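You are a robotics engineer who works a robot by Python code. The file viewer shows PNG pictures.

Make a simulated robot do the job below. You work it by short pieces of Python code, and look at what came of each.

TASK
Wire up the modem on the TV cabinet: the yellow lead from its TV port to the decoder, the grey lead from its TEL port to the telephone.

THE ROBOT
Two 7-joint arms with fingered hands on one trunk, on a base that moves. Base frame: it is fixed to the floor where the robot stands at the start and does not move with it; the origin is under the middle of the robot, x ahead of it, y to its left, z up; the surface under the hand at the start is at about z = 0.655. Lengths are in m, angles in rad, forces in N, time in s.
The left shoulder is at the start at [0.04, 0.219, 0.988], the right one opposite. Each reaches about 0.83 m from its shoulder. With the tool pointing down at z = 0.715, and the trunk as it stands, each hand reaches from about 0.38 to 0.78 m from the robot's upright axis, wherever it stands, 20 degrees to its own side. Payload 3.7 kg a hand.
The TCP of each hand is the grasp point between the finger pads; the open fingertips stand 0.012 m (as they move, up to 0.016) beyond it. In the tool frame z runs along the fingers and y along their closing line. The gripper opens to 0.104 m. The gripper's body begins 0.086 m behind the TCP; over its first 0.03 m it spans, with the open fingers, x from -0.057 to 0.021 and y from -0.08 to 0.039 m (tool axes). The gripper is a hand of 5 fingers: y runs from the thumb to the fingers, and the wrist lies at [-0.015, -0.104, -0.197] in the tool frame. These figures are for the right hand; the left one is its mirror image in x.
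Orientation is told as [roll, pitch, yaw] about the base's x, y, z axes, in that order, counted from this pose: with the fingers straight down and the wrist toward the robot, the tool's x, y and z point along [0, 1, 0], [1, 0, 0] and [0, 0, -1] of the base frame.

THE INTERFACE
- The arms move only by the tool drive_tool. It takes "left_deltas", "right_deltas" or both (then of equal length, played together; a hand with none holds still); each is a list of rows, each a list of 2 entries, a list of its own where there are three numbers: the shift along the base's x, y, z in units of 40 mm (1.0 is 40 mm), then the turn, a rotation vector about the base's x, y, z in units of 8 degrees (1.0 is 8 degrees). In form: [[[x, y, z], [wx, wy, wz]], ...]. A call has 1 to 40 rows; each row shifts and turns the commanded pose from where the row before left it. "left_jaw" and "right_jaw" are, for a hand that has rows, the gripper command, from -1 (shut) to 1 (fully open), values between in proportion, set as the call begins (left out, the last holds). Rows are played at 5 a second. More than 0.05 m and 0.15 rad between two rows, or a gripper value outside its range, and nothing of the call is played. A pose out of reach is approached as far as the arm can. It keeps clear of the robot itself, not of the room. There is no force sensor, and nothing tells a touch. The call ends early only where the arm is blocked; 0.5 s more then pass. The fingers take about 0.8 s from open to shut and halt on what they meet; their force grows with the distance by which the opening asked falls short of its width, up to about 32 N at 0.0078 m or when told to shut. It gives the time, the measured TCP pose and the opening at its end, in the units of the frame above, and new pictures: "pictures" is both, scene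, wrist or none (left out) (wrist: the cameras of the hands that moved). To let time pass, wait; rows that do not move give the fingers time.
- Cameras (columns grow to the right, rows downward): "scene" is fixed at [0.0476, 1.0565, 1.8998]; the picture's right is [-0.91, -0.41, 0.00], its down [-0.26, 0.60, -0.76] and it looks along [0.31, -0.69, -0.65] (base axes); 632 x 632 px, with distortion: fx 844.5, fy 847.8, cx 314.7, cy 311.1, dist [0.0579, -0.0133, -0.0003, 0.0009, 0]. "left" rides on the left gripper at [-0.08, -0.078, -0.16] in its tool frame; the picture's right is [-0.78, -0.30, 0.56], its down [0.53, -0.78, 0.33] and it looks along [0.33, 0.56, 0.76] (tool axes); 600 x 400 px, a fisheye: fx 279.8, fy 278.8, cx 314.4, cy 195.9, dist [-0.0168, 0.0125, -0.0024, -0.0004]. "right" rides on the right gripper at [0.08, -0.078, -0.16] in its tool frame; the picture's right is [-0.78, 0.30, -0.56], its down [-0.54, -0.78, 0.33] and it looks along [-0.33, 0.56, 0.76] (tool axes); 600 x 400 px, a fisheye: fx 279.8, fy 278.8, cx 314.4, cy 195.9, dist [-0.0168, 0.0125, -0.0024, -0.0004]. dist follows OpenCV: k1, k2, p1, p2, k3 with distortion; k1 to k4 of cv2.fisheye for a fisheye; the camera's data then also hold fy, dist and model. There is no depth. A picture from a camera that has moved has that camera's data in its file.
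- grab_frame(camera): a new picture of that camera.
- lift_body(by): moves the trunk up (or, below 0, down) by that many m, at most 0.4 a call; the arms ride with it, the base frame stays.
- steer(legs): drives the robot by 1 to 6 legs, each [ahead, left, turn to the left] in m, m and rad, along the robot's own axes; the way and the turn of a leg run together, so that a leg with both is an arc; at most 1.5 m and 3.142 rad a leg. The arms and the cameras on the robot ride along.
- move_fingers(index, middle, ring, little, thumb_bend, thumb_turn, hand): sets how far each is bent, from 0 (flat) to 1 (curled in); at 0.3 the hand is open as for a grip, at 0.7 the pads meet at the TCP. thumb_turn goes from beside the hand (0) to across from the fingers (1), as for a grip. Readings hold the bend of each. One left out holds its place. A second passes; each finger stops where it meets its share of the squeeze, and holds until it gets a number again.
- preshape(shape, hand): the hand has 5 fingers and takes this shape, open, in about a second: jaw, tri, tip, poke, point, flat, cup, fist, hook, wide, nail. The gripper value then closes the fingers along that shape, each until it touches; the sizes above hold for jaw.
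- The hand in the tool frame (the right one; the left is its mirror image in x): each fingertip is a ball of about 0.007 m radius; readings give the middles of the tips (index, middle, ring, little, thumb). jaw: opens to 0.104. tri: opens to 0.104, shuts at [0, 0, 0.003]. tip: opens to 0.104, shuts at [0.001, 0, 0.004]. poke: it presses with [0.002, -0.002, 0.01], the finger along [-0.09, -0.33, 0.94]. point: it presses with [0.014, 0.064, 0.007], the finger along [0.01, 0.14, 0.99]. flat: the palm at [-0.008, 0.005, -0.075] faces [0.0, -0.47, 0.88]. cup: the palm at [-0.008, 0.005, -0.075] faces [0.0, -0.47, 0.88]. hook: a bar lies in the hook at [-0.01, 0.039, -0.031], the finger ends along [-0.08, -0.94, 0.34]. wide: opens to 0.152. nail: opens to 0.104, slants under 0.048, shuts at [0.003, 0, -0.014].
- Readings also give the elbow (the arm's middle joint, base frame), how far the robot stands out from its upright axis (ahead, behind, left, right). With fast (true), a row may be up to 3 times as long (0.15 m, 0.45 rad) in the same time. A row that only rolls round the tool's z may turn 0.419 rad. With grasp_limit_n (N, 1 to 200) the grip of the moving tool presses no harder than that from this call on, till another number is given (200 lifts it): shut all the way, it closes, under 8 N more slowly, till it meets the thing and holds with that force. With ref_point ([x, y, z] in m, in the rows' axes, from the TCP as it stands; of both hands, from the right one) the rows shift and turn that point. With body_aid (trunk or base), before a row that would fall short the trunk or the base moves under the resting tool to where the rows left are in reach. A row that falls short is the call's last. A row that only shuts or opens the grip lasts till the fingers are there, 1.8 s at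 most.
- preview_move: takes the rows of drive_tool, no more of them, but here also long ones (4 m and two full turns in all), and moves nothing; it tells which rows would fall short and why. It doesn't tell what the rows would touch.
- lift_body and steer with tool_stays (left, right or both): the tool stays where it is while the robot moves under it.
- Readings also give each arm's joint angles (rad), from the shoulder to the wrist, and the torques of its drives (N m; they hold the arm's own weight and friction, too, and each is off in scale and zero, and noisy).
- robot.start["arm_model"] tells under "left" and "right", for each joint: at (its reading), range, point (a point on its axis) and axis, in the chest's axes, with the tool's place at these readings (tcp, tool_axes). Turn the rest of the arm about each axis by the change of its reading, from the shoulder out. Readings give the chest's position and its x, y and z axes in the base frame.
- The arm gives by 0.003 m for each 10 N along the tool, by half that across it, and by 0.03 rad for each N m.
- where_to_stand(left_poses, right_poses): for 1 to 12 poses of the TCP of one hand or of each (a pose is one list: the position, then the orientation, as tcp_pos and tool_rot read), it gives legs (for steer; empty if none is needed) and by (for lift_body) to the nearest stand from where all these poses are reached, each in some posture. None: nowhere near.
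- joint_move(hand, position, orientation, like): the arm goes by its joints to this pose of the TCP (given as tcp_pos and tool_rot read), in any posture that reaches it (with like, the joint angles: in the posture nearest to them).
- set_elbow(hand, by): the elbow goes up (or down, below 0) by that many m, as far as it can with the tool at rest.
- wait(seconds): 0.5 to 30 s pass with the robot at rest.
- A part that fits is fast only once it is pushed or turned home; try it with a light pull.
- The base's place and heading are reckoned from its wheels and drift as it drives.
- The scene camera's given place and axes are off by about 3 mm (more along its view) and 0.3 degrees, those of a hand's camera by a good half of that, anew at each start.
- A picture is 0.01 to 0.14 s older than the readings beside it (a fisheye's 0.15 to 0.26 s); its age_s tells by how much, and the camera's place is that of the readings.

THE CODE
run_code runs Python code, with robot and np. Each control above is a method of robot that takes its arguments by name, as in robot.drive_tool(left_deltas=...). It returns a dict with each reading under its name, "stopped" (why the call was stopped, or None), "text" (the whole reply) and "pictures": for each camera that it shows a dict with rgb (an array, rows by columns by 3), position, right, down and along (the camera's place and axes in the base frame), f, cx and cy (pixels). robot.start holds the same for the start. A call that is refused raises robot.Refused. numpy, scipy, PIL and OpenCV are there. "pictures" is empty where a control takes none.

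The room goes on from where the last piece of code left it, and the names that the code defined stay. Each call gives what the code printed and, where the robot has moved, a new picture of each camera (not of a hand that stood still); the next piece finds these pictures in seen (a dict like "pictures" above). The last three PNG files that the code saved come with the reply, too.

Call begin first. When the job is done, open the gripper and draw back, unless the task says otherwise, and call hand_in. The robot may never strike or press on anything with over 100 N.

Request:
begin()

```text
The code runs in /workdir/runs/start0.
time_s: 0.0
left_tcp_pos: [0.5565, 0.1945, 0.9971]
left_tool_rot: [0.0, 0.002, 0.0]
left_width: 0.1034
left_shape: jaw
left_bend: [0.3, 0.3, 0.3, 0.3, 0.3, 0.97]
left_fingertips: [[-0.007, 0.0577, 0.0033], [0.0105, 0.059, 0.0045], [0.0281, 0.0602, -0.0005], [0.0433, 0.0569, -0.0187], [0.0, -0.059, 0.0023]]
left_joint angles: [1.431, 0.447, -0.576, 1.573, 0.787, -2.012, 0.576]
left_joint torques: [12.85, 0.4, 3.42, 1.7, -0.19, 0.48, -0.04]
left_elbow: [0.3293, 0.3463, 0.9596]
right_tcp_pos: [0.5108, -0.2714, 0.946]
right_tool_rot: [0.0, 0.0, -0.002]
right_width: 0.1037
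right_shape: jaw
right_bend: [0.3, 0.3, 0.3, 0.3, 0.3, 0.97]
right_fingertips: [[0.0064, 0.0582, 0.0024], [-0.011, 0.0587, 0.0038], [-0.0288, 0.0589, 0.0], [-0.0428, 0.0573, -0.0194], [0.0, -0.059, 0.0022]]
right_joint angles: [1.401, 0.901, -0.796, 1.838, 1.131, -1.761, 0.702]
right_joint torques: [13.04, -0.52, 5.47, 1.08, -0.26, 0.84, -0.04]
right_elbow: [0.2491, -0.4599, 0.9674]
trunk travel left (down, up): [-0.225, 0.246]
robot x, y, heading: [0.0015, 0.0016, 0.0]
stands out: [0.633, 0.427, 0.422, 0.539]
chest position: [0.0026, -0.0005, 0.9865]
chest axes: [[1.0, 0.0, -0.0019], [0.0, 1.0, 0.0006], [0.0019, -0.0006, 1.0]]
at 0 s; pictures: scene, right, left
```

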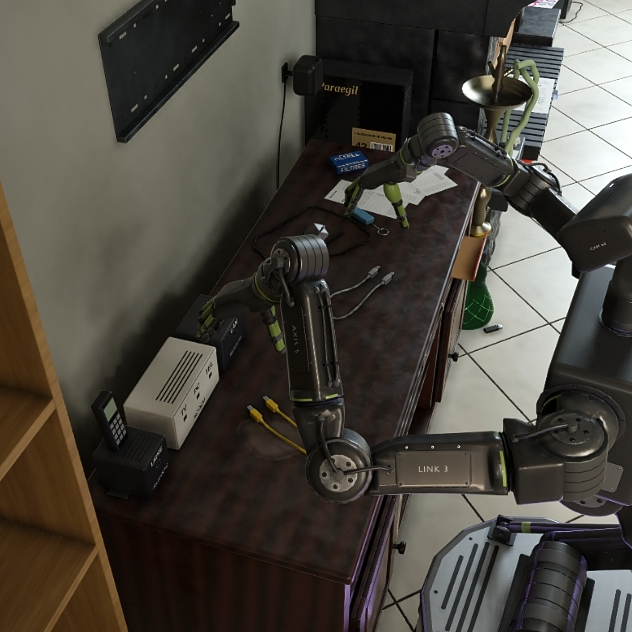

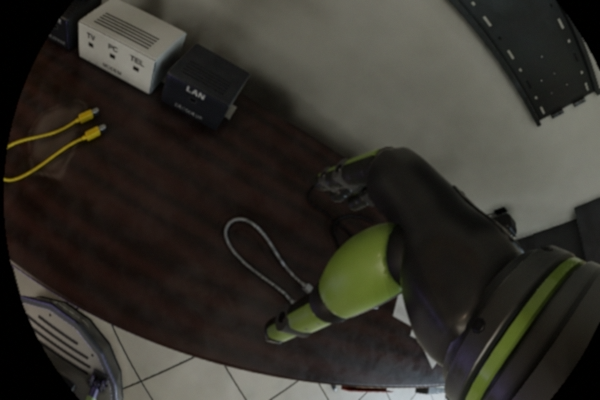

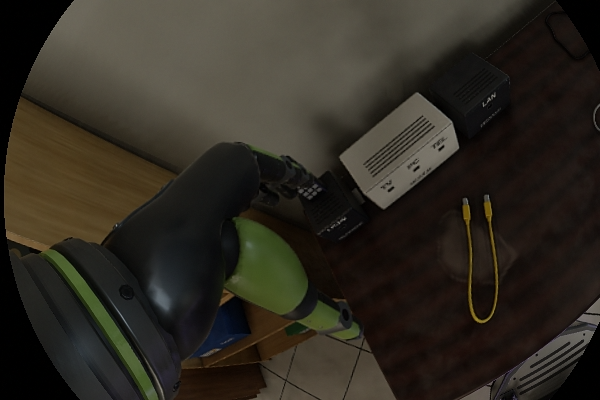

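```python
import cv2, json, time
from PIL import Image
from scipy.spatial.transform import Rotation as Rot
S=robot.start
print(S.keys())
for k,v in S['pictures'].items():
    print(k,{a:(b if a!='rgb' else b.shape) for a,b in v.items()})
print(S['arm_model'])
def save(name,img,scale=1,box=None,gamma=1.0):
    if box is not None:
        img=img[box[1]:box[3],box[0]:box[2]]
    if gamma!=1: img=(255*(img/255.)**gamma).astype(np.uint8)
    if scale!=1: img=cv2.resize(img,None,fx=scale,fy=scale,interpolation=cv2.INTER_CUBIC)
    Image.fromarray(img).save(name)
P0=S['pictures']
save('a.png',P0['scene']['rgb'],3,(60,180,420,520),0.7)
save('b.png',P0['left']['rgb'],3.5,(280,40,560,340),0.7)
save('c.png',P0['right']['rgb'],3,(0,0,360,340),0.7)
```

```text
dict_keys(['stopped', 'text', 'time_s', 'left_tcp_pos', 'left_tool_rot', 'left_width', 'left_shape', 'left_bend', 'left_fingertips', 'left_joint angles', 'left_joint torques', 'left_elbow', 'right_tcp_pos', 'right_tool_rot', 'right_width', 'right_shape', 'right_bend', 'right_fingertips', 'right_joint angles', 'right_joint torques', 'right_elbow', 'trunk travel left (down, up)', 'robot x, y, heading', 'stands out', 'chest position', 'chest axes', 'pictures', 'arm_model'])
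scene {'position': array([0.0476, 1.0565, 1.8998]), 'right': array([-0.914 , -0.4058,  0.    ]), 'down': array([-0.2642,  0.5951, -0.759 ]), 'along': array([ 0.308 , -0.6937, -0.6511]), 'f': 844.5, 'cx': 314.7, 'cy': 311.1, 'fy': 847.8, 'dist': array([ 0.0579, -0.0133, -0.0003,  0.0009,  0.    ]), 'model': 'radial', 'age_s': 0.038, 'rgb': (632, 632, 3)}
right {'position': array([ 0.4357, -0.1923,  1.1039]), 'right': array([ 0.2958, -0.7777,  0.5546]), 'down': array([-0.7778, -0.5331, -0.3328]), 'along': array([ 0.5545, -0.3329, -0.7627]), 'f': 279.8, 'cx': 314.4, 'cy': 195.9, 'fy': 278.8, 'dist': array([-0.0168,  0.0125, -0.0024, -0.0004]), 'model': 'fisheye', 'age_s': 0.181, 'rgb': (400, 600, 3)}
left {'position': array([0.4777, 0.1148, 1.1578]), 'right': array([-0.2954, -0.776 , -0.5572]), 'down': array([-0.7782,  0.5338, -0.3308]), 'along': array([ 0.5542,  0.3359, -0.7616]), 'f': 279.8, 'cx': 314.4, 'cy': 195.9, 'fy': 278.8, 'dist': array([-0.0168,  0.0125, -0.0024, -0.0004]), 'model': 'fisheye', 'age_s': 0.231, 'rgb': (400, 600, 3)}
{'left': {'at': [1.43134, 0.44593, -0.57613, 1.57254, 0.78784, -2.01236, 0.57596], 'range': [[-1.15192, 2.96706], [-0.40143, 2.56563], [-2.56563, 2.56563], [0.03491, 2.51327], [-2.86234, 2.86234], [-2.00713, 2.00713], [-3.00197, 3.00197]], 'point': [[0.0381, 0.1512, 0.0006], [0.0381, 0.2197, 0.0005], [0.1232, 0.2607, -0.0113], [0.3285, 0.3467, -0.0228], [0.3789, 0.3092, 0.0496], [0.4478, 0.2113, 0.2087], [0.481, 0.2113, 0.1648]], 'axis': [[0.0, -1.0, 0.0006], [0.1371, 0.0006, 0.9906], [-0.8937, -0.4313, 0.1239], [0.2836, -0.7569, -0.5889], [-0.3462, 0.4918, -0.7989], [-0.4339, -0.839, -0.3285], [-0.604, 0.0004, 0.7969]], 'slides': [False, False, False, False, False, False, False], 'tcp': [0.5528, 0.1962, 0.0117], 'tool_axes': [[-0.0001,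 1.0, -0.0006], [1.0, 0.0001, 0.0028], [0.0028, -0.0006, -1.0]]}, 'right': {'at': [1.40115, 0.90129, -0.79535, 1.83696, 1.13167, -1.76016, 0.7025], 'range': [[-1.15192, 2.96706], [-0.40143, 2.56563], [-2.56563, 2.56563], [0.03491, 2.51327], [-2.86234, 2.86234], [-2.00713, 2.00713], [-3.00197, 3.00197]], 'point': [[0.0381, -0.1501, 0.0007], [0.0381, -0.2186, 0.0008], [0.0963, -0.2932, -0.009], [0.2456, -0.4584, -0.02], [0.3063, -0.4118, 0.0376], [0.4028, -0.2856, 0.1576], [0.436, -0.2856, 0.1137]], 'axis': [[0.0, -1.0, 0.0006], [-0.167, -0.0006, -0.986], [0.6119, -0.7842, -0.1032], [-0.4219, -0.434, 0.796], [0.4845, 0.6342, 0.6026], [0.5142, -0.7637, 0.3903], [0.6038, -0.0008, -0.7971]], 'slides': [False, False, False, False, False, False, False], 'tcp': [0.5077, -0.2707, -0.0394], 'tool_axes': [[0.001, 1.0, -0.0002], [1.0, -0.001, 0.0025], [0.0025, -0.0002, -1.0]]}}
at 0 s; pictures: a.png, b.png, c.png
```

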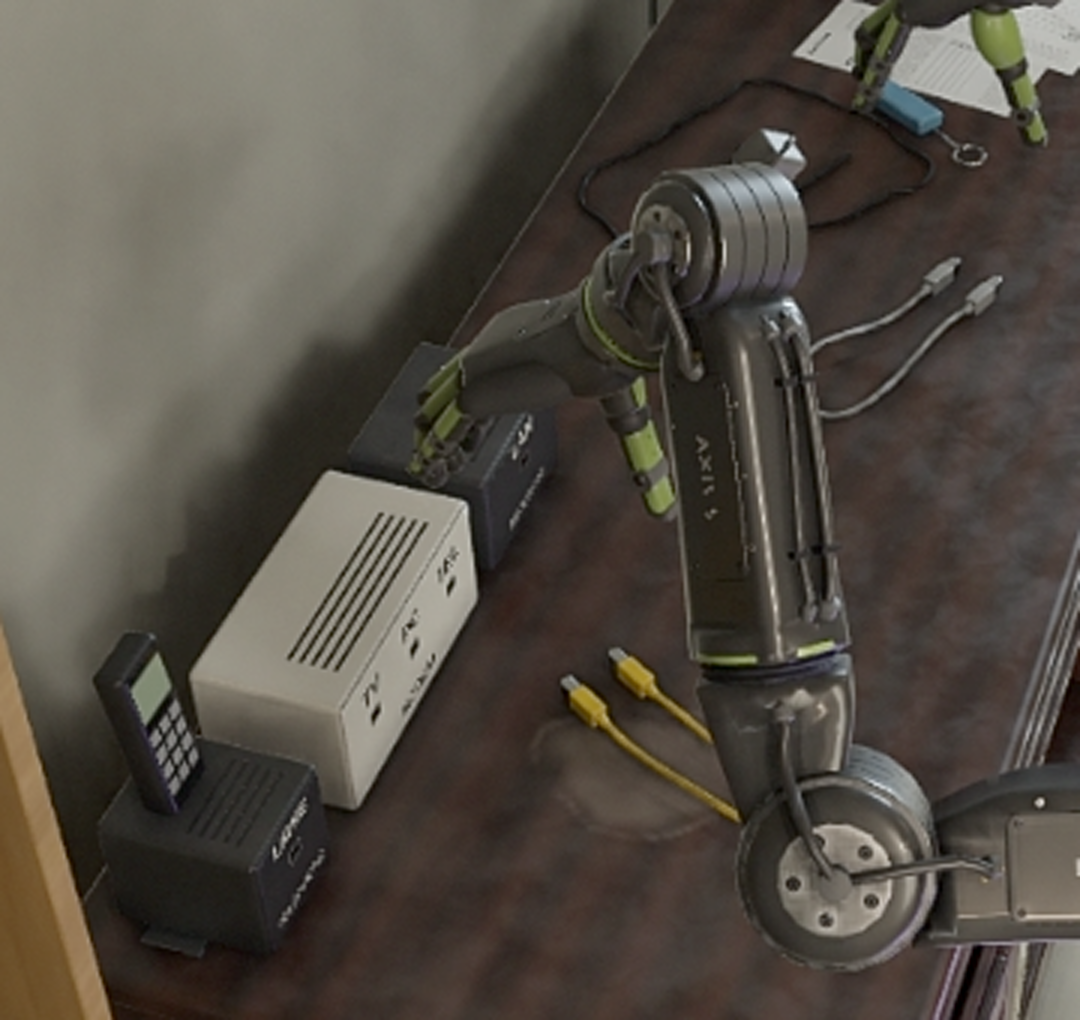

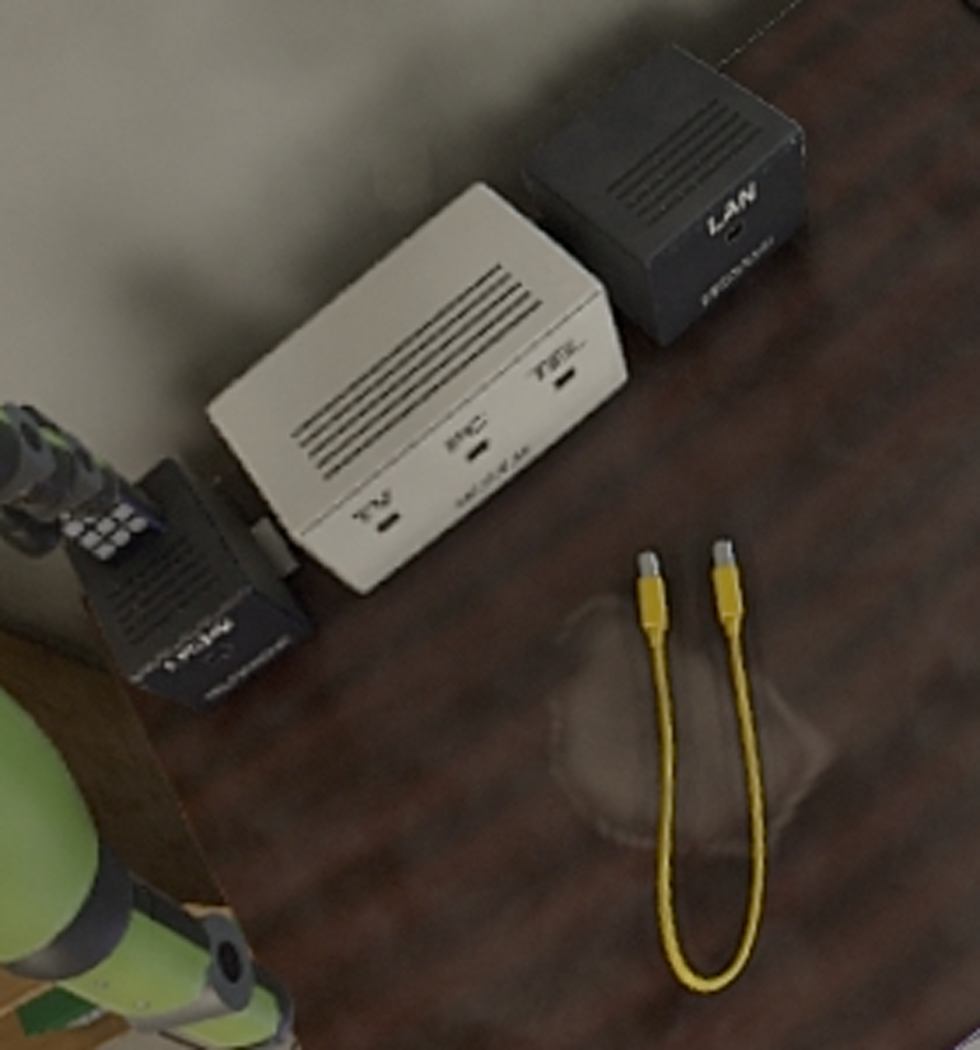

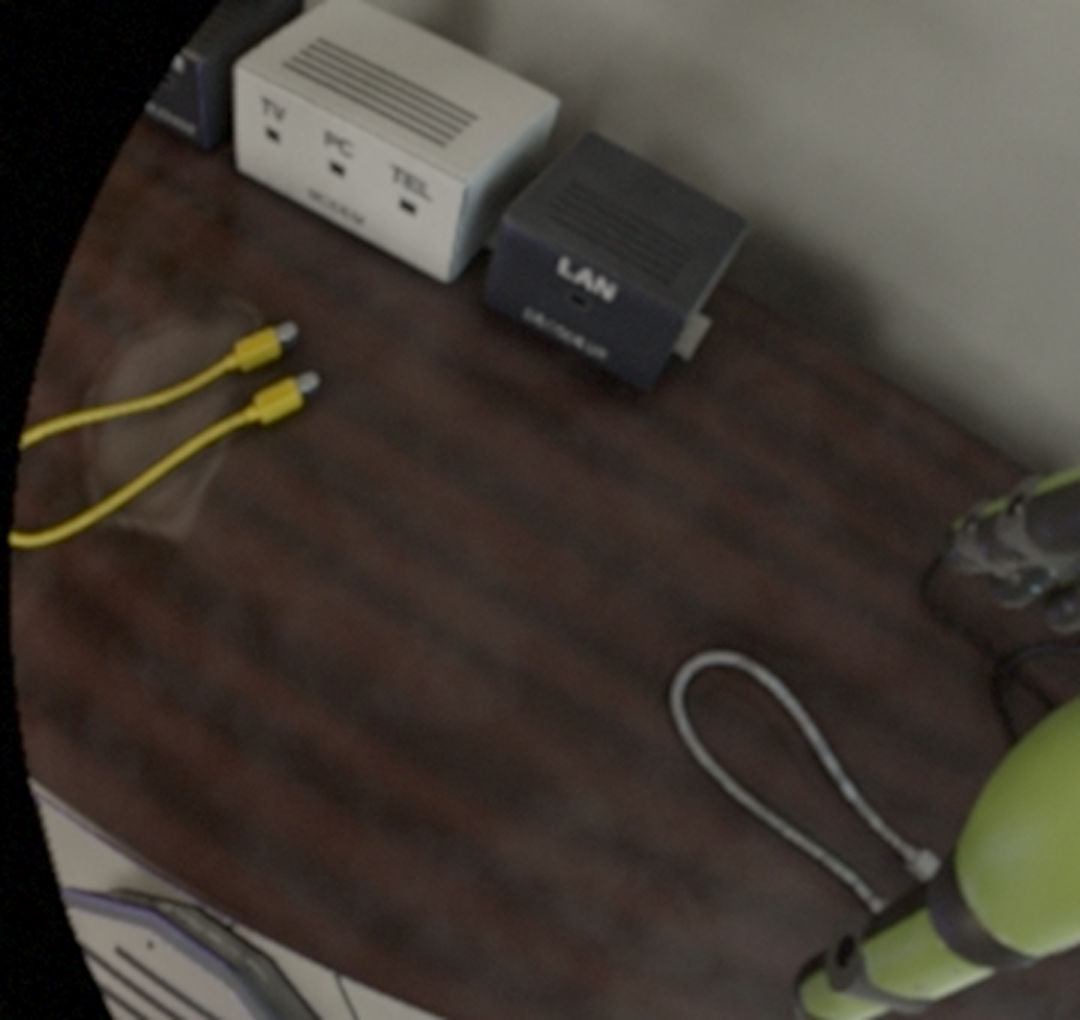

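```python
np.set_printoptions(precision=4,suppress=True,linewidth=160)
def Kmat(c): return np.array([[c['f'],0,c['cx']],[0,c.get('fy',c['f']),c['cy']],[0,0,1.]])
def Rc(c):
    M=np.array([c['right'],c['down'],c['along']],float).T
    u,s,vt=np.linalg.svd(M); return u@vt
def proj(c,P):
    P=np.atleast_2d(np.array(P,float)); q=(P-c['position'])@Rc(c)
    if c['model']=='fisheye':
        r=np.hypot(q[:,0],q[:,1])+1e-12; th=np.arctan2(r,q[:,2]); k=c['dist']
        td=th*(1+k[0]*th**2+k[1]*th**4+k[2]*th**6+k[3]*th**8)
        return np.c_[c['f']*td*q[:,0]/r+c['cx'],c['fy']*td*q[:,1]/r+c['cy']]
    return cv2.projectPoints(q,np.zeros(3),np.zeros(3),Kmat(c),np.array(c['dist']))[0].reshape(-1,2)
def ray(c,uv):
    if c['model']=='fisheye':
        x=(uv[0]-c['cx'])/c['f']; y=(uv[1]-c['cy'])/c['fy']; td=np.hypot(x,y)+1e-12; th=td; k=c['dist']
        for i in range(20): th=td/(1+k[0]*th**2+k[1]*th**4+k[2]*th**6+k[3]*th**8)
        d=np.array([np.sin(th)*x/td,np.sin(th)*y/td,np.cos(th)])
    else:
        p=cv2.undistortPoints(np.array([[uv]],float),Kmat(c),np.array(c['dist'])).ravel(); d=np.array([p[0],p[1],1]); d/=np.linalg.norm(d)
    return Rc(c)@d
def onz(c,uv,z):
    d=ray(c,uv); return c['position']+d*(z-c['position'][2])/d[2]
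def onplane(c,uv,p0,n):
    d=ray(c,uv); return c['position']+d*((np.array(p0)-c['position'])@n)/(d@n)
def tri(obs):
    A=np.zeros((3,3));b=np.zeros(3)
    for c,uv in obs:
        d=ray(c,uv);M=np.eye(3)-np.outer(d,d);A+=M;b+=M@c['position']
    p=np.linalg.solve(A,b)
    return p,[np.round(proj(c,p)[0]-uv,1) for c,uv in obs]
sc,L,Rr=P0['scene'],P0['left'],P0['right']
fs=lambda x,y:((x+.5)/3-.5+60,(y+.5)/3-.5+180)
fl=lambda x,y:((x+.5)/3.5-.5+280,(y+.5)/3.5-.5+40)
fr=lambda x,y:((x+.5)/3-.5,(y+.5)/3-.5)
for n,a,b,c in [('TV',(376,715),(388,523),(273,133)),('PC',(415,647),(477,450),(337,168)),('TEL',(452,584),(565,378),(408,206)),('LAN',(524,459),(735,232),(579,301)),('LINE',(295,853),(217,655),None),
  ('y1tip',(567,680),(647,553),(295,327)),('y2tip',(615,652),(722,543),(316,378)),('modem fl bot',(357,808),(364,594),(238,170)),('modem fr bot',(478,597),(627,380),(448,281)),('modem fl top',(341,712),(300,537),(236,68)),('modem fr top',(467,503),(604,287),(466,184))]:
    o=[(sc,fs(*a)),(L,fl(*b))]+([(Rr,fr(*c))] if c else [])
    print(n,*tri(o))
for p in [(955,262),(998,280),(925,290),(968,310)]: print(onz(sc,fs(*p),0.66))
for p in [(655,640),(733,630),(705,990)]: print(onz(L,fl(*p),0.66))
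print(onz(Rr,fr(700,660),0.66))
for p in [(90,480),(350,585),(485,165),(310,140)]: print('corner',onz(sc,p,0.655))
```

```text
TV [0.717  0.1662 0.7086] [array([-2.8, -2.1]), array([1.2, 1.2]), array([-1.4,  1.4])]
PC [0.723  0.1062 0.7095] [array([-2.6, -1.8]), array([1.4, 1.4]), array([-1.1,  0.9])]
TEL [0.729  0.0464 0.7098] [array([-2.4, -1.8]), array([1.3, 1.4]), array([-1.1,  1. ])]
LAN [ 0.7428 -0.082   0.7098] [array([-2. , -1.5]), array([1.2, 1.4]), array([-0.8,  0.7])]
LINE [0.7026 0.2817 0.7093] [array([-2.3, -1.5]), array([1.4, 2.2])]
y1tip [0.6404 0.0592 0.6683] [array([-3.1, -1.8]), array([1.1, 1.4]), array([-1.2,  1.9])]
y2tip [0.6227 0.0233 0.6676] [array([-2.9, -1.7]), array([0.9, 1.4]), array([-1.1,  2. ])]
modem fl bot [0.7136 0.2032 0.659 ] [array([-2.4, -1.2]), array([1.4, 1. ]), array([-0.8,  0.5])]
modem fr bot [0.7339 0.0097 0.6611] [array([-2.4, -1.4]), array([1.3, 0.8]), array([-1.2,  1. ])]
modem fl top [0.7149 0.2026 0.7479] [array([-2.6, -1.7]), array([1.7, 1.6]), array([-0.9,  0.5])]
modem fr top [0.7347 0.0088 0.7498] [array([-2.2, -2.1]), array([1.3, 2.1]), array([-0.8,  0.9])]
[ 0.561  -0.4739  0.66  ]
[ 0.5216 -0.4659  0.66  ]
[ 0.5699 -0.4306  0.66  ]
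[ 0.5301 -0.4208  0.66  ]
[0.6048 0.0793 0.66  ]
[0.5865 0.042  0.66  ]
[0.438  0.1369 0.66  ]
[ 0.6195 -0.2599  0.66  ]
corner [0.8204 0.3291 0.655 ]
corner [0.3052 0.3341 0.655 ]
corner [ 0.4536 -1.0398  0.655 ]
corner [ 0.9626 -0.97    0.655 ]
at 0 s; pictures: none, as the robot has not moved
```

```python
from scipy.optimize import least_squares
R0=np.array([[0,1,0],[1,0,0],[0,0,-1.]]).T
def rpy2R(r): return Rot.from_euler('xyz',r).as_matrix()@R0
def R2rpy(R): return Rot.from_matrix(R@R0.T).as_euler('xyz')
def rv(v): return Rot.from_rotvec(v).as_matrix()
def logR(R): return Rot.from_matrix(R).as_rotvec()
D=np.pi/180
st=dict(S)
def upd(r):
    for k,v in r.items():
        if k!='pictures': st[k]=v
    if r.get('stopped'): print('STOPPED:',r['stopped'])
    return r
def pose(h): return np.array(st[h+'_tcp_pos']),rpy2R(st[h+'_tool_rot'])
AM=S['arm_model']
def fk(h,q,cp=None,cR=None,allp=False):
    m=AM[h]; R=np.eye(3); t=np.zeros(3); pts=[]
    for i in range(7):
        a=np.array(m['axis'][i]); a=a/np.linalg.norm(a); p=np.array(m['point'][i])
        pts.append(R@p+t)
        Ri=rv(a*(q[i]-m['at'][i])); t=t+R@(p-Ri@p); R=R@Ri
    cp=np.array(st['chest position']) if cp is None else np.array(cp); cR=np.array(st['chest axes']).T if cR is None else cR
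    P=cp+cR@(R@np.array(m['tcp'])+t); RR=cR@R@np.array(m['tool_axes']).T
    if allp: return P,RR,[cp+cR@p for p in pts]
    return P,RR
def ik(h,P,R,q0=None,cp=None,cR=None,w=0.002):
    rg=np.array(AM[h]['range']); q0=np.array(st[h+'_joint angles'] if q0 is None else q0); q0=np.clip(q0,rg[:,0]+.03,rg[:,1]-.03)
    mid=rg.mean(1); half=(rg[:,1]-rg[:,0])/2
    def f(q):
        p,r=fk(h,q,cp,cR); return np.r_[p-P,0.3*logR(r@R.T),w*((q-mid)/half)**3]
    s=least_squares(f,q0,bounds=(rg[:,0]+.02,rg[:,1]-.02)); return s.x,np.linalg.norm(s.fun[:6])
def gripR(h,head,tilt,flip=False,side=0):
    # head: heading of plug axis (deg); tilt: fingers lean forward (deg)
    yaw=(90 if h=='left' else -90)*(-1 if flip else 1)
    return rv([0,0,head*D])@rv([side*D,0,0])@rv([0,-tilt*D,0])@rv([0,0,yaw*D])@R0
for h in ['left','right']:
  for flip in [False,True]:
    for tilt in [0,20,40]:
      out=[]
      for P,hd in [((0.70,0.165,0.709),6),((0.725,-0.083,0.709),6),((0.62,0.07,0.662),-28)]:
        q,e=ik(h,np.array(P),gripR(h,hd,tilt,flip)); out.append((round(e,3),np.round(q,1)))
      print(h,flip,tilt,out)
```

```text
left False 0 [(np.float64(0.055), array([ 1.4, -0.2, -0.7,  0.1,  0.1, -1.6,  1.9])), (np.float64(0.151), array([ 1.5, -0.4, -1.6,  0.3,  1. , -1.6,  2.3])), (np.float64(0.0), array([ 1.3, -0.1, -1.6,  0.8,  0.8, -1.6,  1.9]))]
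left False 20 [(np.float64(0.007), array([ 1.4, -0.2, -1.1,  0.1,  0.3, -1.5,  2.2])), (np.float64(0.114), array([ 1.4, -0.4, -1.6,  0.4,  0.8, -1.5,  2.5])), (np.float64(0.0), array([ 1.1,  0.2, -1.2,  1.2,  0.3, -1.6,  2.1]))]
left False 40 [(np.float64(0.0), array([ 1. , -0.1, -0.6,  0.8, -0.4, -1.6,  2.4])), (np.float64(0.089), array([ 1.3, -0.4, -1.6,  0.4,  0.5, -1.5,  2.8])), (np.float64(0.0), array([ 0.6,  0.1, -0.7,  1.5, -0.4, -1.4,  2. ]))]
left True 0 [(np.float64(0.047), array([ 1.4,  0.1, -0.9,  0.1,  1.6, -1.4, -1.6])), (np.float64(0.089), array([ 1.4, -0.2, -1.3,  0.1,  1.9, -1. , -1.3])), (np.float64(0.037), array([ 1.3, -0. , -1.1,  0.1,  1.7, -1.6, -1.9]))]
left True 20 [(np.float64(0.0), array([ 1.3,  0.2, -0.8,  0.5,  1.5, -1.2, -1.6])), (np.float64(0.04), array([ 1.4, -0.3, -1.2,  0.1,  1.7, -0.8, -1.4])), (np.float64(0.0), array([ 1.2,  0.2, -1. ,  0.6,  1.7, -1.4, -2. ]))]
left True 40 [(np.float64(0.0), array([ 1. ,  0.5, -0.9,  1.1,  1.3, -0.8, -1.5])), (np.float64(0.0), array([ 1.3, -0.2, -1.2,  0.3,  1.4, -0.6, -1.4])), (np.float64(0.0), array([ 0.9,  0.4, -0.8,  1. ,  1.6, -1.1, -2.1]))]
right False 0 [(np.float64(0.163), array([ 1.4, -0.4, -1.6,  0.5,  1. , -1.6,  2.3])), (np.float64(0.075), array([ 1.4, -0.3, -0.6,  0.1, -0.1, -1.5,  1.8])), (np.float64(0.105), array([ 1.4, -0.4, -1.6,  0.3,  1.2, -1.8,  2.7]))]
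right False 20 [(np.float64(0.125), array([ 1.4, -0.4, -1.6,  0.5,  0.7, -1.5,  2.5])), (np.float64(0.026), array([ 1.4, -0.3, -0.8,  0.1, -0.1, -1.4,  2.1])), (np.float64(0.089), array([ 1.3, -0.4, -1.6,  0.5,  0.9, -1.8,  3. ]))]
right False 40 [(np.float64(0.098), array([ 1.3, -0.4, -1.6,  0.6,  0.4, -1.4,  2.8])), (np.float64(0.0), array([ 1.2, -0.2, -1. ,  0.6, -0.1, -1.4,  2.4])), (np.float64(0.09), array([ 1.1, -0.4, -1.1,  0.6,  0.1, -1.9,  3. ]))]
right True 0 [(np.float64(0.109), array([ 1.4, -0.3, -0.9,  0.1,  1.4, -1.1, -1.4])), (np.float64(0.084), array([ 1.4, -0. , -0.9,  0.1,  1.5, -1.4, -1.6])), (np.float64(0.0), array([ 1.2, -0. , -1.2,  0.7,  1.4, -0.9, -0.5]))]
right True 20 [(np.float64(0.059), array([ 1.4, -0.4, -0.9,  0.1,  1.4, -0.9, -1.5])), (np.float64(0.031), array([ 1.4, -0. , -0.7,  0.1,  1.4, -1.2, -1.9])), (np.float64(0.0), array([ 1.2,  0.1, -1.3,  1. ,  0.9, -0.9, -0.2]))]
right True 40 [(np.float64(0.015), array([ 1.3, -0.4, -1.2,  0.1,  1.7, -0.6, -1.8])), (np.float64(0.0), array([ 1.2,  0.2, -0.8,  0.6,  1.5, -0.9, -1.9])), (np.float64(0.0), array([ 1.1,  0.1, -1.4,  1.2,  0.3, -0.9,  0. ]))]
at 0 s; pictures: none, as the robot has not moved
```

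```python
def jaw(h,v,n=1,lim=None):
    kw={h+'_deltas':[[[0,0,0],[0,0,0]]]*n,h+'_jaw':v}
    if lim: kw['grasp_limit_n']=lim
    return upd(robot.drive_tool(**kw))
def show(h):
    print(h,st[h+'_shape'],'w',st[h+'_width'],'bend',st[h+'_bend'],'\n   tips',st[h+'_fingertips'])
for shp in ['nail','tri','tip']:
    upd(robot.preshape(shape=shp,hand='left')); show('left')
    for v in [-0.4,-0.72]:
        jaw('left',v,5); show('left')
print(st['left_tcp_pos'],st['left_tool_rot'],st['time_s'])
```

```text
left nail w 0.1035 bend [0.31, 0.9, 0.92, 0.92, 0.3, 0.97] 
   tips [[-0.0002, 0.0581, 0.0032], [0.0091, -0.0042, -0.0417], [0.0259, -0.0075, -0.0503], [0.0368, -0.0091, -0.0562], [0.0, -0.059, 0.0023]]
left nail w 0.0333 bend [0.7, 0.93, 0.95, 0.96, 0.48, 1.0] 
   tips [[-0.0024, 0.0232, -0.0138], [0.0093, -0.0039, -0.047], [0.0261, -0.0074, -0.0554], [0.0358, -0.0074, -0.0624], [-0.002, -0.0242, -0.0153]]
left nail w 0.0155 bend [0.73, 0.93, 0.95, 0.96, 0.5, 1.0] 
   tips [[-0.003, 0.0149, -0.014], [0.0093, -0.0039, -0.047], [0.0261, -0.0074, -0.0554], [0.0358, -0.0074, -0.0624], [-0.0031, -0.0148, -0.0146]]
left tri w 0.0959 bend [0.3, 0.33, 0.95, 0.96, 0.34, 0.98] 
   tips [[-0.0074, 0.0582, 0.0033], [0.009, 0.0553, 0.0034], [0.0261, -0.0074, -0.0554], [0.0358, -0.0074, -0.0624], [0.0004, -0.0586, 0.0015]]
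left tri w 0.0301 bend [0.58, 0.58, 0.95, 0.96, 0.58, 1.0] 
   tips [[-0.0096, 0.023, 0.0048], [0.0093, 0.023, 0.004], [0.0261, -0.0074, -0.0554], [0.0358, -0.0074, -0.0624], [0.0004, -0.0235, 0.0035]]
left tri w 0.0151 bend [0.64, 0.64, 0.95, 0.96, 0.64, 1.0] 
   tips [[-0.0093, 0.0142, 0.0037], [0.0093, 0.0146, 0.0028], [0.0261, -0.0074, -0.0554], [0.0358, -0.0074, -0.0624], [-0.0003, -0.0149, 0.0023]]
left tip w 0.0978 bend [0.31, 0.92, 0.95, 0.96, 0.3, 0.97] 
   tips [[-0.001, 0.0589, 0.0023], [0.0093, -0.0045, -0.0456], [0.0261, -0.0074, -0.0554], [0.0358, -0.0074, -0.0624], [0.0003, -0.0584, 0.001]]
left tip w 0.0322 bend [0.58, 0.93, 0.95, 0.96, 0.57, 1.0] 
   tips [[0.0001, 0.0216, 0.0031], [0.009, -0.0035, -0.0466], [0.0261, -0.0074, -0.0554], [0.0358, -0.0074, -0.0624], [0.0, -0.0243, 0.0027]]
left tip w 0.0132 bend [0.64, 0.93, 0.95, 0.96, 0.65, 1.0] 
   tips [[-0.001, 0.0139, 0.004], [0.009, -0.0035, -0.0466], [0.0261, -0.0074, -0.0554], [0.0373, -0.0076, -0.0605], [-0.0001, -0.0144, 0.0028]]
[0.5558, 0.1956, 0.9981] [0.002, 0.002, 0.0] 15.7
at 16 s; pictures: scene, left
```

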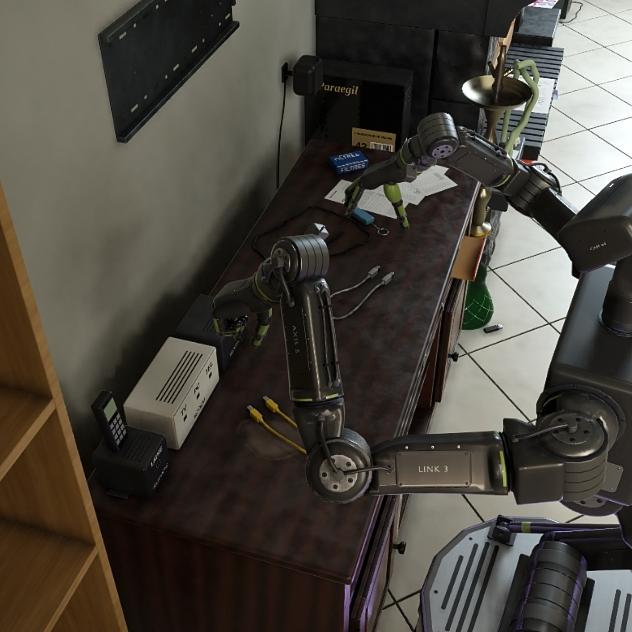

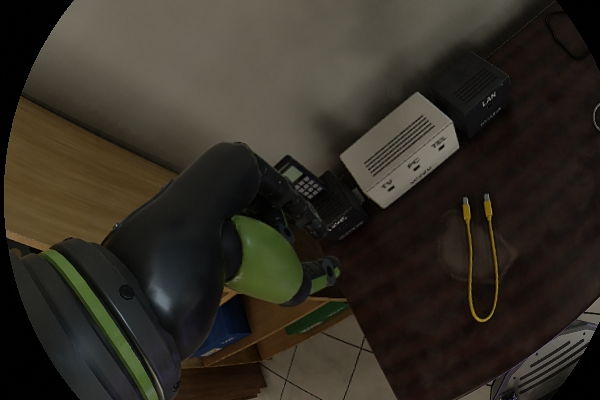

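```python
cmd={'left':(np.array([0.5561,0.1950,0.9976]),rpy2R([0.001,0.002,0])),'right':pose('right')}
def rows_to(p0,Ra,p1,Rb,step=0.03,astep=0.11,n=None):
    dp=np.array(p1)-p0; w=logR(Rb@Ra.T)
    if n is None: n=max(1,int(np.ceil(max(np.linalg.norm(dp)/step,np.linalg.norm(w)/astep))))
    return [[list(map(float,dp/n/0.04)),list(map(float,w/n/(8*D)))]]*n
def move(h,P=None,R=None,step=0.03,astep=0.11,n=None,jawv=None,check=True,quiet=False,**kw):
    p0,Ra=cmd[h]; P=p0 if P is None else np.array(P,float); R=Ra if R is None else R
    rows=rows_to(p0,Ra,P,R,step,astep,n)
    for i in range(0,len(rows),40):
        a={h+'_deltas':rows[i:i+40]}
        if jawv is not None: a[h+'_jaw']=jawv
        r=upd(robot.drive_tool(**a,**kw))
        if r.get('stopped'): break
    cmd[h]=(P,R); p,Rm=pose(h); e=p-P; er=logR(Rm@R.T)
    if r.get('stopped') or np.linalg.norm(e)>0.008 or np.linalg.norm(er)>0.04:
        print('!! off',r['text'][:400]); cmd[h]=(p,Rm)
    if not quiet: print(h,'at',p,'err mm',np.round(e*1e3,1),'deg',np.round(er/D,2),'q',np.round(st[h+'_joint angles'],2),'elb',st[h+'_elbow'])
    return r
def prev(h,P,R):
    rows=rows_to(*cmd[h],P,R)
    r=robot.preview_move(**{h+'_deltas':rows[:40]}); print(r['text']); return r
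def grab(cam,n=1):
    ims=[]
    for i in range(n):
        c=robot.grab_frame(camera=cam)['pictures'][cam]; ims.append(c['rgb'].astype(np.float32))
    c=dict(c); c['f32']=np.mean(ims,0); c['rgb']=np.clip(c['f32']+.5,0,255).astype(np.uint8); c['name']=cam
    if cam!='scene': c['tcp']=pose(cam); c['cmd']=cmd[cam]; c['q']=np.array(st[cam+'_joint angles'])
    return c
def natR(yaw,tilt,roll=0): return rv([0,0,yaw*D])@rv([0,-tilt*D,0])@rv([roll*D,0,0])@R0
def rect(c,target,up=(0,0,1),half=0.05,size=800,gamma=0.7):
    # virtual pinhole view centred on target
    t=np.array(target,float); z=t-c['position']; d=np.linalg.norm(z); z/=d
    x=np.cross(z,up); x/=np.linalg.norm(x); y=np.cross(z,x)
    return ortho(c,t,x,y,half,half,size/(2*half),gamma)
def ortho(c,o,ex,ey,hx,hy,ppm,gamma=0.7):
    u=(np.arange(int(round(2*hx*ppm)))+.5)/ppm-hx; v=(np.arange(int(round(2*hy*ppm)))+.5)/ppm-hy
    U,V=np.meshgrid(u,v); P=np.array(o)+U[...,None]*np.array(ex)+V[...,None]*np.array(ey)
    uv=proj(c,P.reshape(-1,3)).reshape(U.shape+(2,)).astype(np.float32)
    im=cv2.remap(c.get('f32',c['rgb']).astype(np.float32),uv[...,0],uv[...,1],cv2.INTER_CUBIC)
    return (255*(np.clip(im,0,255)/255.)**gamma).astype(np.uint8)
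V=[]
prev('left',(0.65,0.14,0.74),natR(0,30))
move('left',(0.65,0.14,0.74),natR(0,30))
upd(robot.wait(seconds=0.5))
c=grab('left',4); V.append(c)
save('a.png',rect(c,(0.62,0.05,0.66),half=0.05)); save('b.png',rect(c,(0.723,0.106,0.709),half=0.11,size=1000))
```

```text
every row is in reach
left fingertips at the last pose, as now bent (base frame): [[0.664, 0.14, 0.743], [0.623, 0.15, 0.779], [0.616, 0.166, 0.784], [0.612, 0.178, 0.789], [0.638, 0.141, 0.73]]
left at [0.6499 0.1398 0.7373] err mm [-0.1 -0.2 -2.7] deg [-0.1  -0.08 -0.11] q [ 0.79  0.5  -0.88  1.65 -0.   -1.03  0.98] elb [0.2506, 0.3551, 0.801]
at 19 s; pictures: scene, left, a.png, b.png
```

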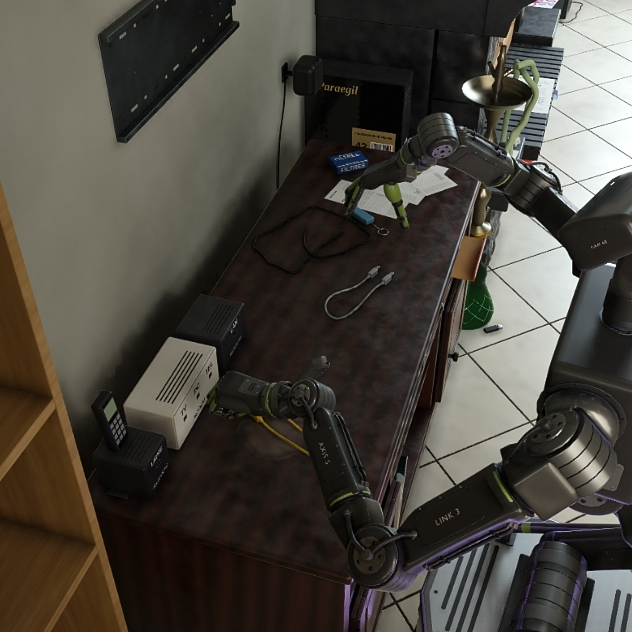

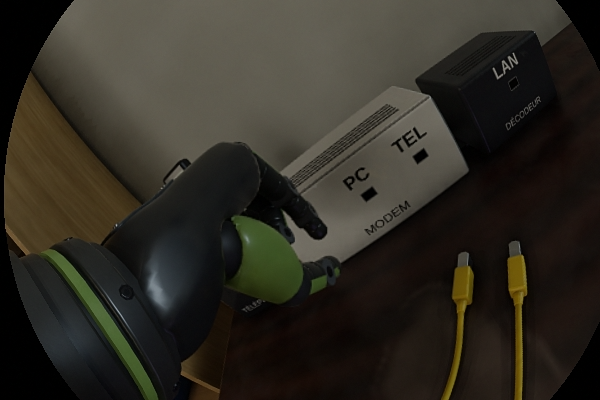

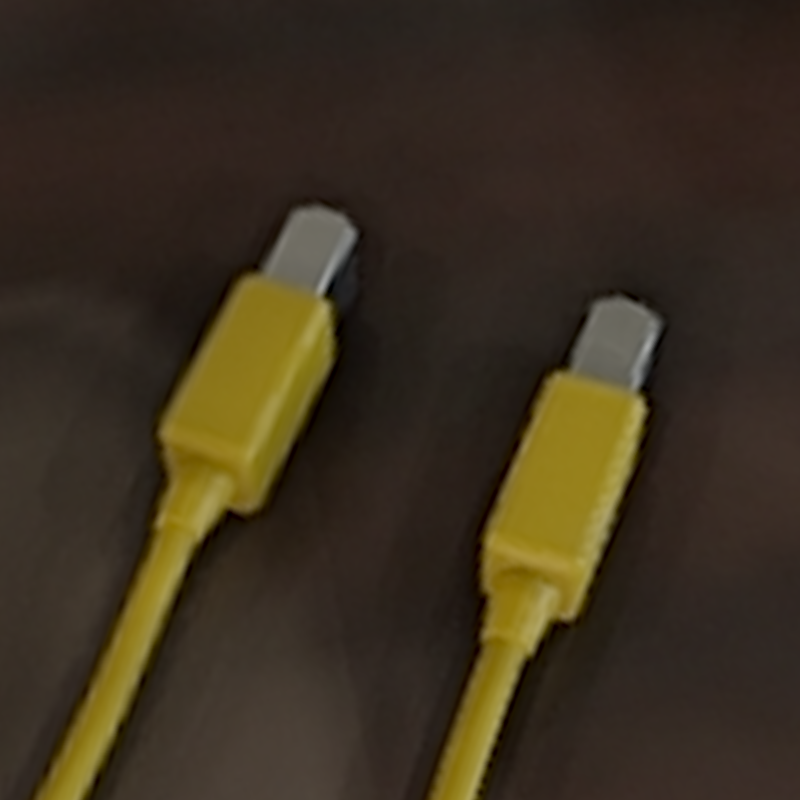

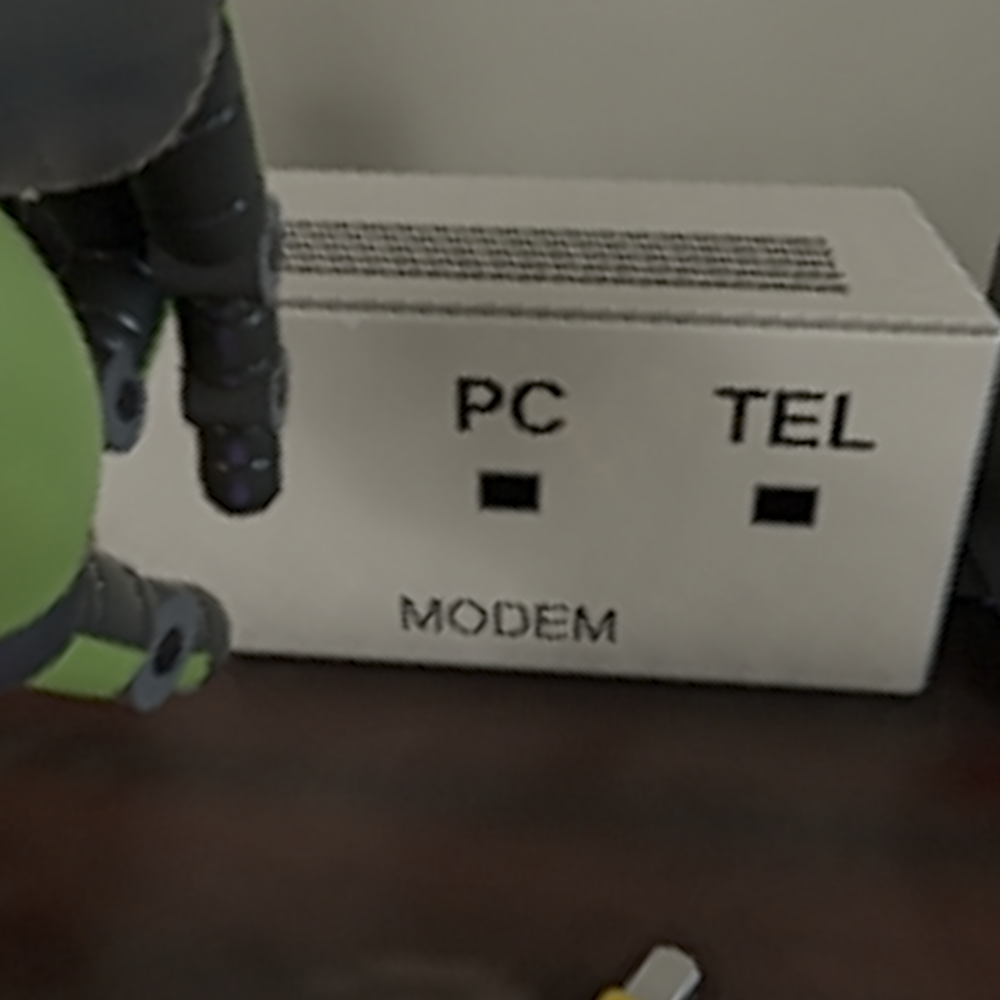

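```python
save('a.png',L['rgb'],3,(0,60,420,400),0.6)
s1=grab('scene',3)
save('b.png',s1['rgb'],3,(330,330,632,632),0.6)
print('shelf foot',onz(L,(325,335),0),onz(L,(262,362),0))
for z in [0.6,0.9,1.2,1.5]: print(z,onz(sc,(97,545),z),onz(sc,(55,400),z))
for p in [(350,585),(415,390),(455,262),(485,165)]: print('front edge',onz(s1,p,0.655))
for p in [(90,480),(230,265),(310,140)]: print('back edge',onz(s1,p,0.655))
for z in [0.2,0.3,0.4]: print(z,[onz(s1,p,z) for p in [(422,595),(435,555),(470,525),(495,520)]])
```

```text
shelf foot [0.6166 0.8291 0.    ] [0.5842 1.2789 0.    ]
0.6 [0.7582 0.4107 0.6   ] [1.0445 0.1533 0.6   ]
0.9 [0.5942 0.5598 0.9   ] [0.8144 0.3618 0.9   ]
1.2 [0.4302 0.7088 1.2   ] [0.5843 0.5702 1.2   ]
1.5 [0.2662 0.8579 1.5   ] [0.3542 0.7787 1.5   ]
front edge [0.3052 0.3341 0.655 ]
front edge [ 0.3496 -0.1277  0.655 ]
front edge [ 0.3997 -0.5739  0.655 ]
front edge [ 0.4536 -1.0398  0.655 ]
back edge [0.8204 0.3291 0.655 ]
back edge [ 0.8926 -0.3424  0.655 ]
back edge [ 0.9626 -0.97    0.655 ]
0.2 [array([0.245 , 0.0275, 0.2   ]), array([ 0.2494, -0.0808,  0.2   ]), array([ 0.1984, -0.1929,  0.2   ]), array([ 0.148 , -0.2311,  0.2   ])]
0.3 [array([0.2334, 0.088 , 0.3   ]), array([ 0.2375, -0.0139,  0.3   ]), array([ 0.1895, -0.1194,  0.3   ]), array([ 0.1421, -0.1553,  0.3   ])]
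0.4 [array([0.2218, 0.1485, 0.4   ]), array([0.2256, 0.053 , 0.4   ]), array([ 0.1806, -0.0459,  0.4   ]), array([ 0.1362, -0.0796,  0.4   ])]
at 19 s; pictures: a.png, b.png
```

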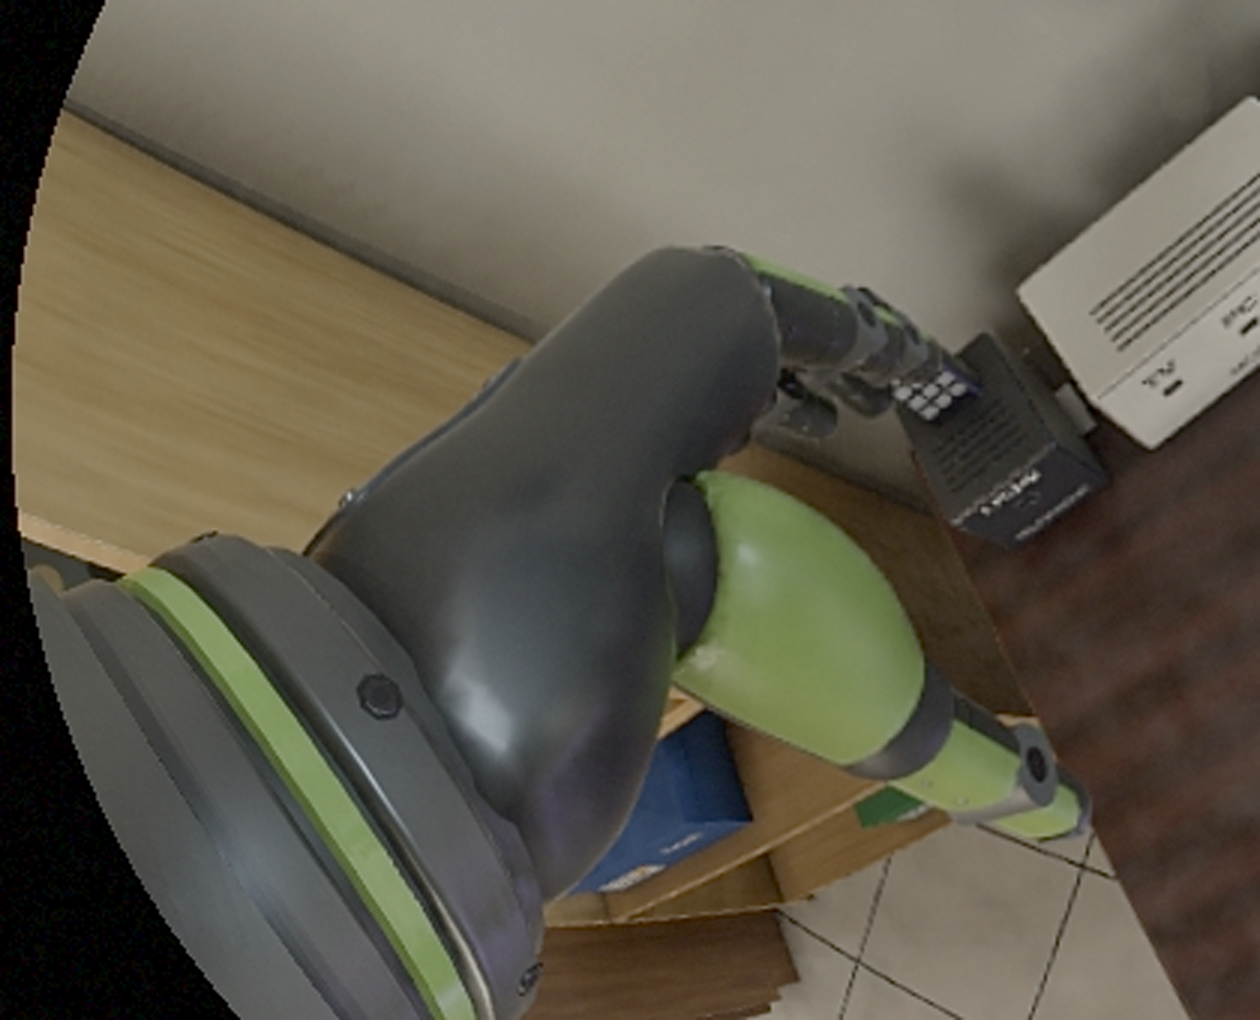

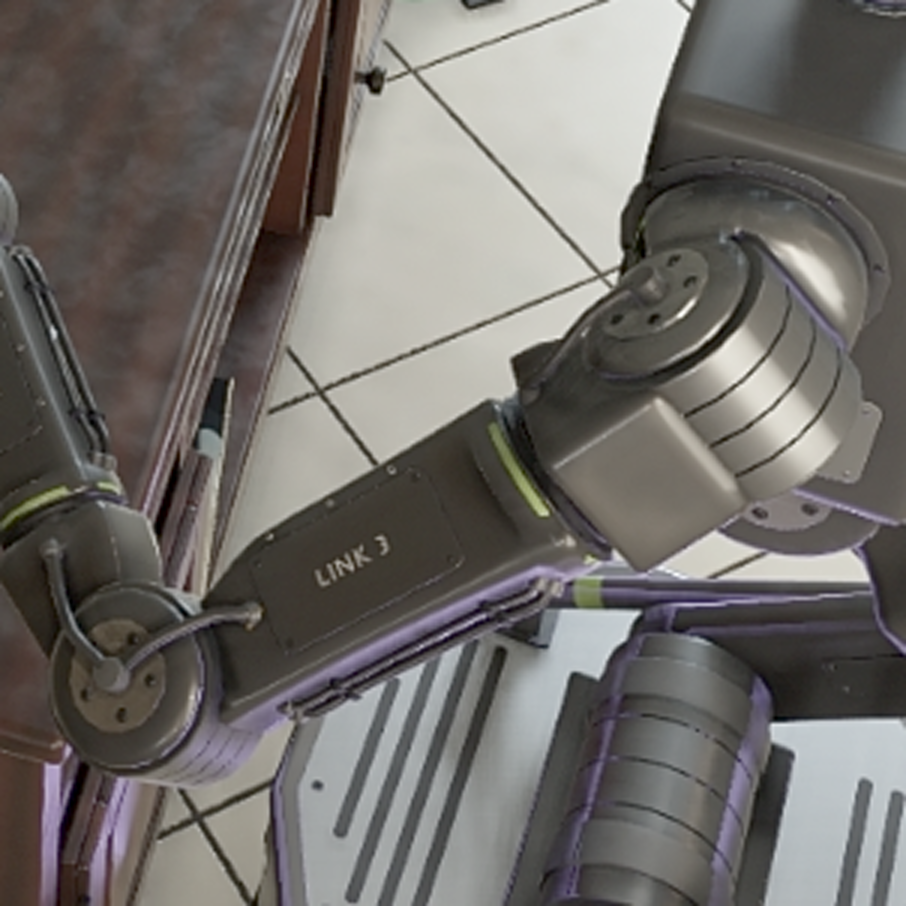

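```python
views=[((0.66,0.21,0.755),0,38,0),((0.66,0.20,0.79),25,30,0),((0.61,0.20,0.78),50,50,0),((0.60,0.22,0.80),20,30,25),((0.64,0.16,0.78),-25,35,0),((0.60,0.12,0.80),-45,25,10),((0.62,0.16,0.82),0,20,-20),((0.66,0.20,0.80),-10,45,-25),((0.60,0.18,0.80),10,10,10)]
q=np.array(st['left_joint angles'])
for P,y,t,r in views:
    q,e=ik('left',np.array(P),natR(y,t,r),q); _,_,pts=fk('left',q,allp=True); print(round(e,4),np.round(q,2),pts[3],pts[5])
for P,y,t,r in views:
    r_=move('left',P,natR(y,t,r))
    if r_.get('stopped'): break
    upd(robot.wait(seconds=0.6)); V.append(grab('left',3))
def sheet(ims,cols):
    while len(ims)%cols: ims=ims+[np.zeros_like(ims[0])]
    return np.vstack([np.hstack(ims[i:i+cols]) for i in range(0,len(ims),cols)])
a=6*D; nrm=np.array([np.cos(a),np.sin(a),0]); rgt=np.array([np.sin(a),-np.cos(a),0]); dn=np.array([0,0,-1.])
save('a.png',sheet([ortho(c,(0.723,0.106,0.709),rgt,dn,0.11,0.055,2200) for c in V],3))
```

```text
0.0 [ 0.65  0.58 -0.68  1.67 -0.06 -0.82  0.9 ] [0.2168 0.3827 0.7833] [0.4562 0.225  0.8462]
0.0 [ 0.78  0.26 -0.6   1.58 -0.32 -1.4   0.92] [0.2685 0.2889 0.7808] [0.4823 0.1337 0.9086]
0.0 [ 0.59 -0.02 -0.58  1.46 -1.17 -1.53  1.19] [0.2297 0.2025 0.7357] [0.4582 0.0424 0.8268]
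0.0 [ 0.64  0.03 -0.45  1.67 -0.78 -1.56  0.48] [0.2435 0.2202 0.7461] [0.4519 0.0918 0.9081]
0.0 [ 0.77  0.71 -0.75  1.66  0.66 -0.59  0.35] [0.2253 0.414  0.8214] [0.4662 0.2576 0.8817]
0.0 [ 0.97  0.74 -0.91  1.74  0.96 -0.77  0.05] [0.2483 0.4217 0.8623] [0.4605 0.232  0.9343]
0.0 [ 1.06  0.8  -0.98  1.75  0.72 -0.91  0.99] [0.2491 0.4336 0.885 ] [0.4602 0.2415 0.9537]
0.0 [ 1.    0.9  -1.17  1.47  0.71  0.01  0.83] [0.2215 0.4562 0.8826] [0.484  0.3295 0.8481]
0.0 [ 1.56  0.61 -1.61  1.69  0.72 -1.44  1.28] [0.3111 0.3845 0.9874] [0.4684 0.137  0.9758]
left at [0.6598 0.2125 0.7531] err mm [-0.2  2.5 -1.9] deg [ 0.14  0.13 -0.12] q [ 0.73  0.66 -0.82  1.68 -0.06 -0.83  1.03] elb [0.2242, 0.4027, 0.8054]
left at [0.6585 0.2008 0.7915] err mm [-1.5  0.8  1.5] deg [ 0.12 -0.03 -0.08] q [ 0.89  0.39 -0.8   1.6  -0.18 -1.46  1.09] elb [0.2801, 0.3272, 0.8098]
left at [0.6101 0.1997 0.7794] err mm [ 0.1 -0.3 -0.6] deg [ 0.12 -0.15 -0.31] q [ 0.83  0.23 -1.02  1.48 -0.77 -1.83  1.38] elb [0.2787, 0.2726, 0.7811]
left at [0.5991 0.2182 0.8002] err mm [-0.9 -1.8  0.2] deg [ 0.05 -0.19 -0.24] q [ 0.91  0.36 -0.92  1.69 -0.36 -1.81  0.85] elb [0.2863, 0.3167, 0.8142]
left at [0.6396 0.1601 0.7794] err mm [-0.4  0.1 -0.6] deg [-0.21 -0.23  0.01] q [ 0.84  0.76 -0.86  1.67  0.62 -0.55  0.47] elb [0.2287, 0.4276, 0.8371]
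left at [0.6008 0.1217 0.8026] err mm [0.8 1.7 2.6] deg [-0.27  0.06 -0.2 ] q [ 1.08  0.8  -1.06  1.75  0.98 -0.69  0.13] elb [0.2503, 0.4348, 0.8888]
left at [0.6207 0.161  0.8203] err mm [0.7 1.  0.3] deg [-0.27 -0.23 -0.1 ] q [ 0.97  0.76 -0.85  1.76  0.7  -0.96  0.92] elb [0.2485, 0.4281, 0.8652]
left at [0.6598 0.1997 0.7993] err mm [-0.2 -0.3 -0.7] deg [-0.   -0.09  0.22] q [ 0.97  0.9  -1.13  1.49  1.05 -0.01  0.47] elb [0.2189, 0.458, 0.8781]
left at [0.6    0.1798 0.8027] err mm [ 0.  -0.2  2.7] deg [-0.06 -0.15 -0.16] q [ 1.07  0.47 -0.89  1.7   0.32 -1.7   0.85] elb [0.2997, 0.3502, 0.8583]
at 40 s; pictures: scene, left, a.png
```

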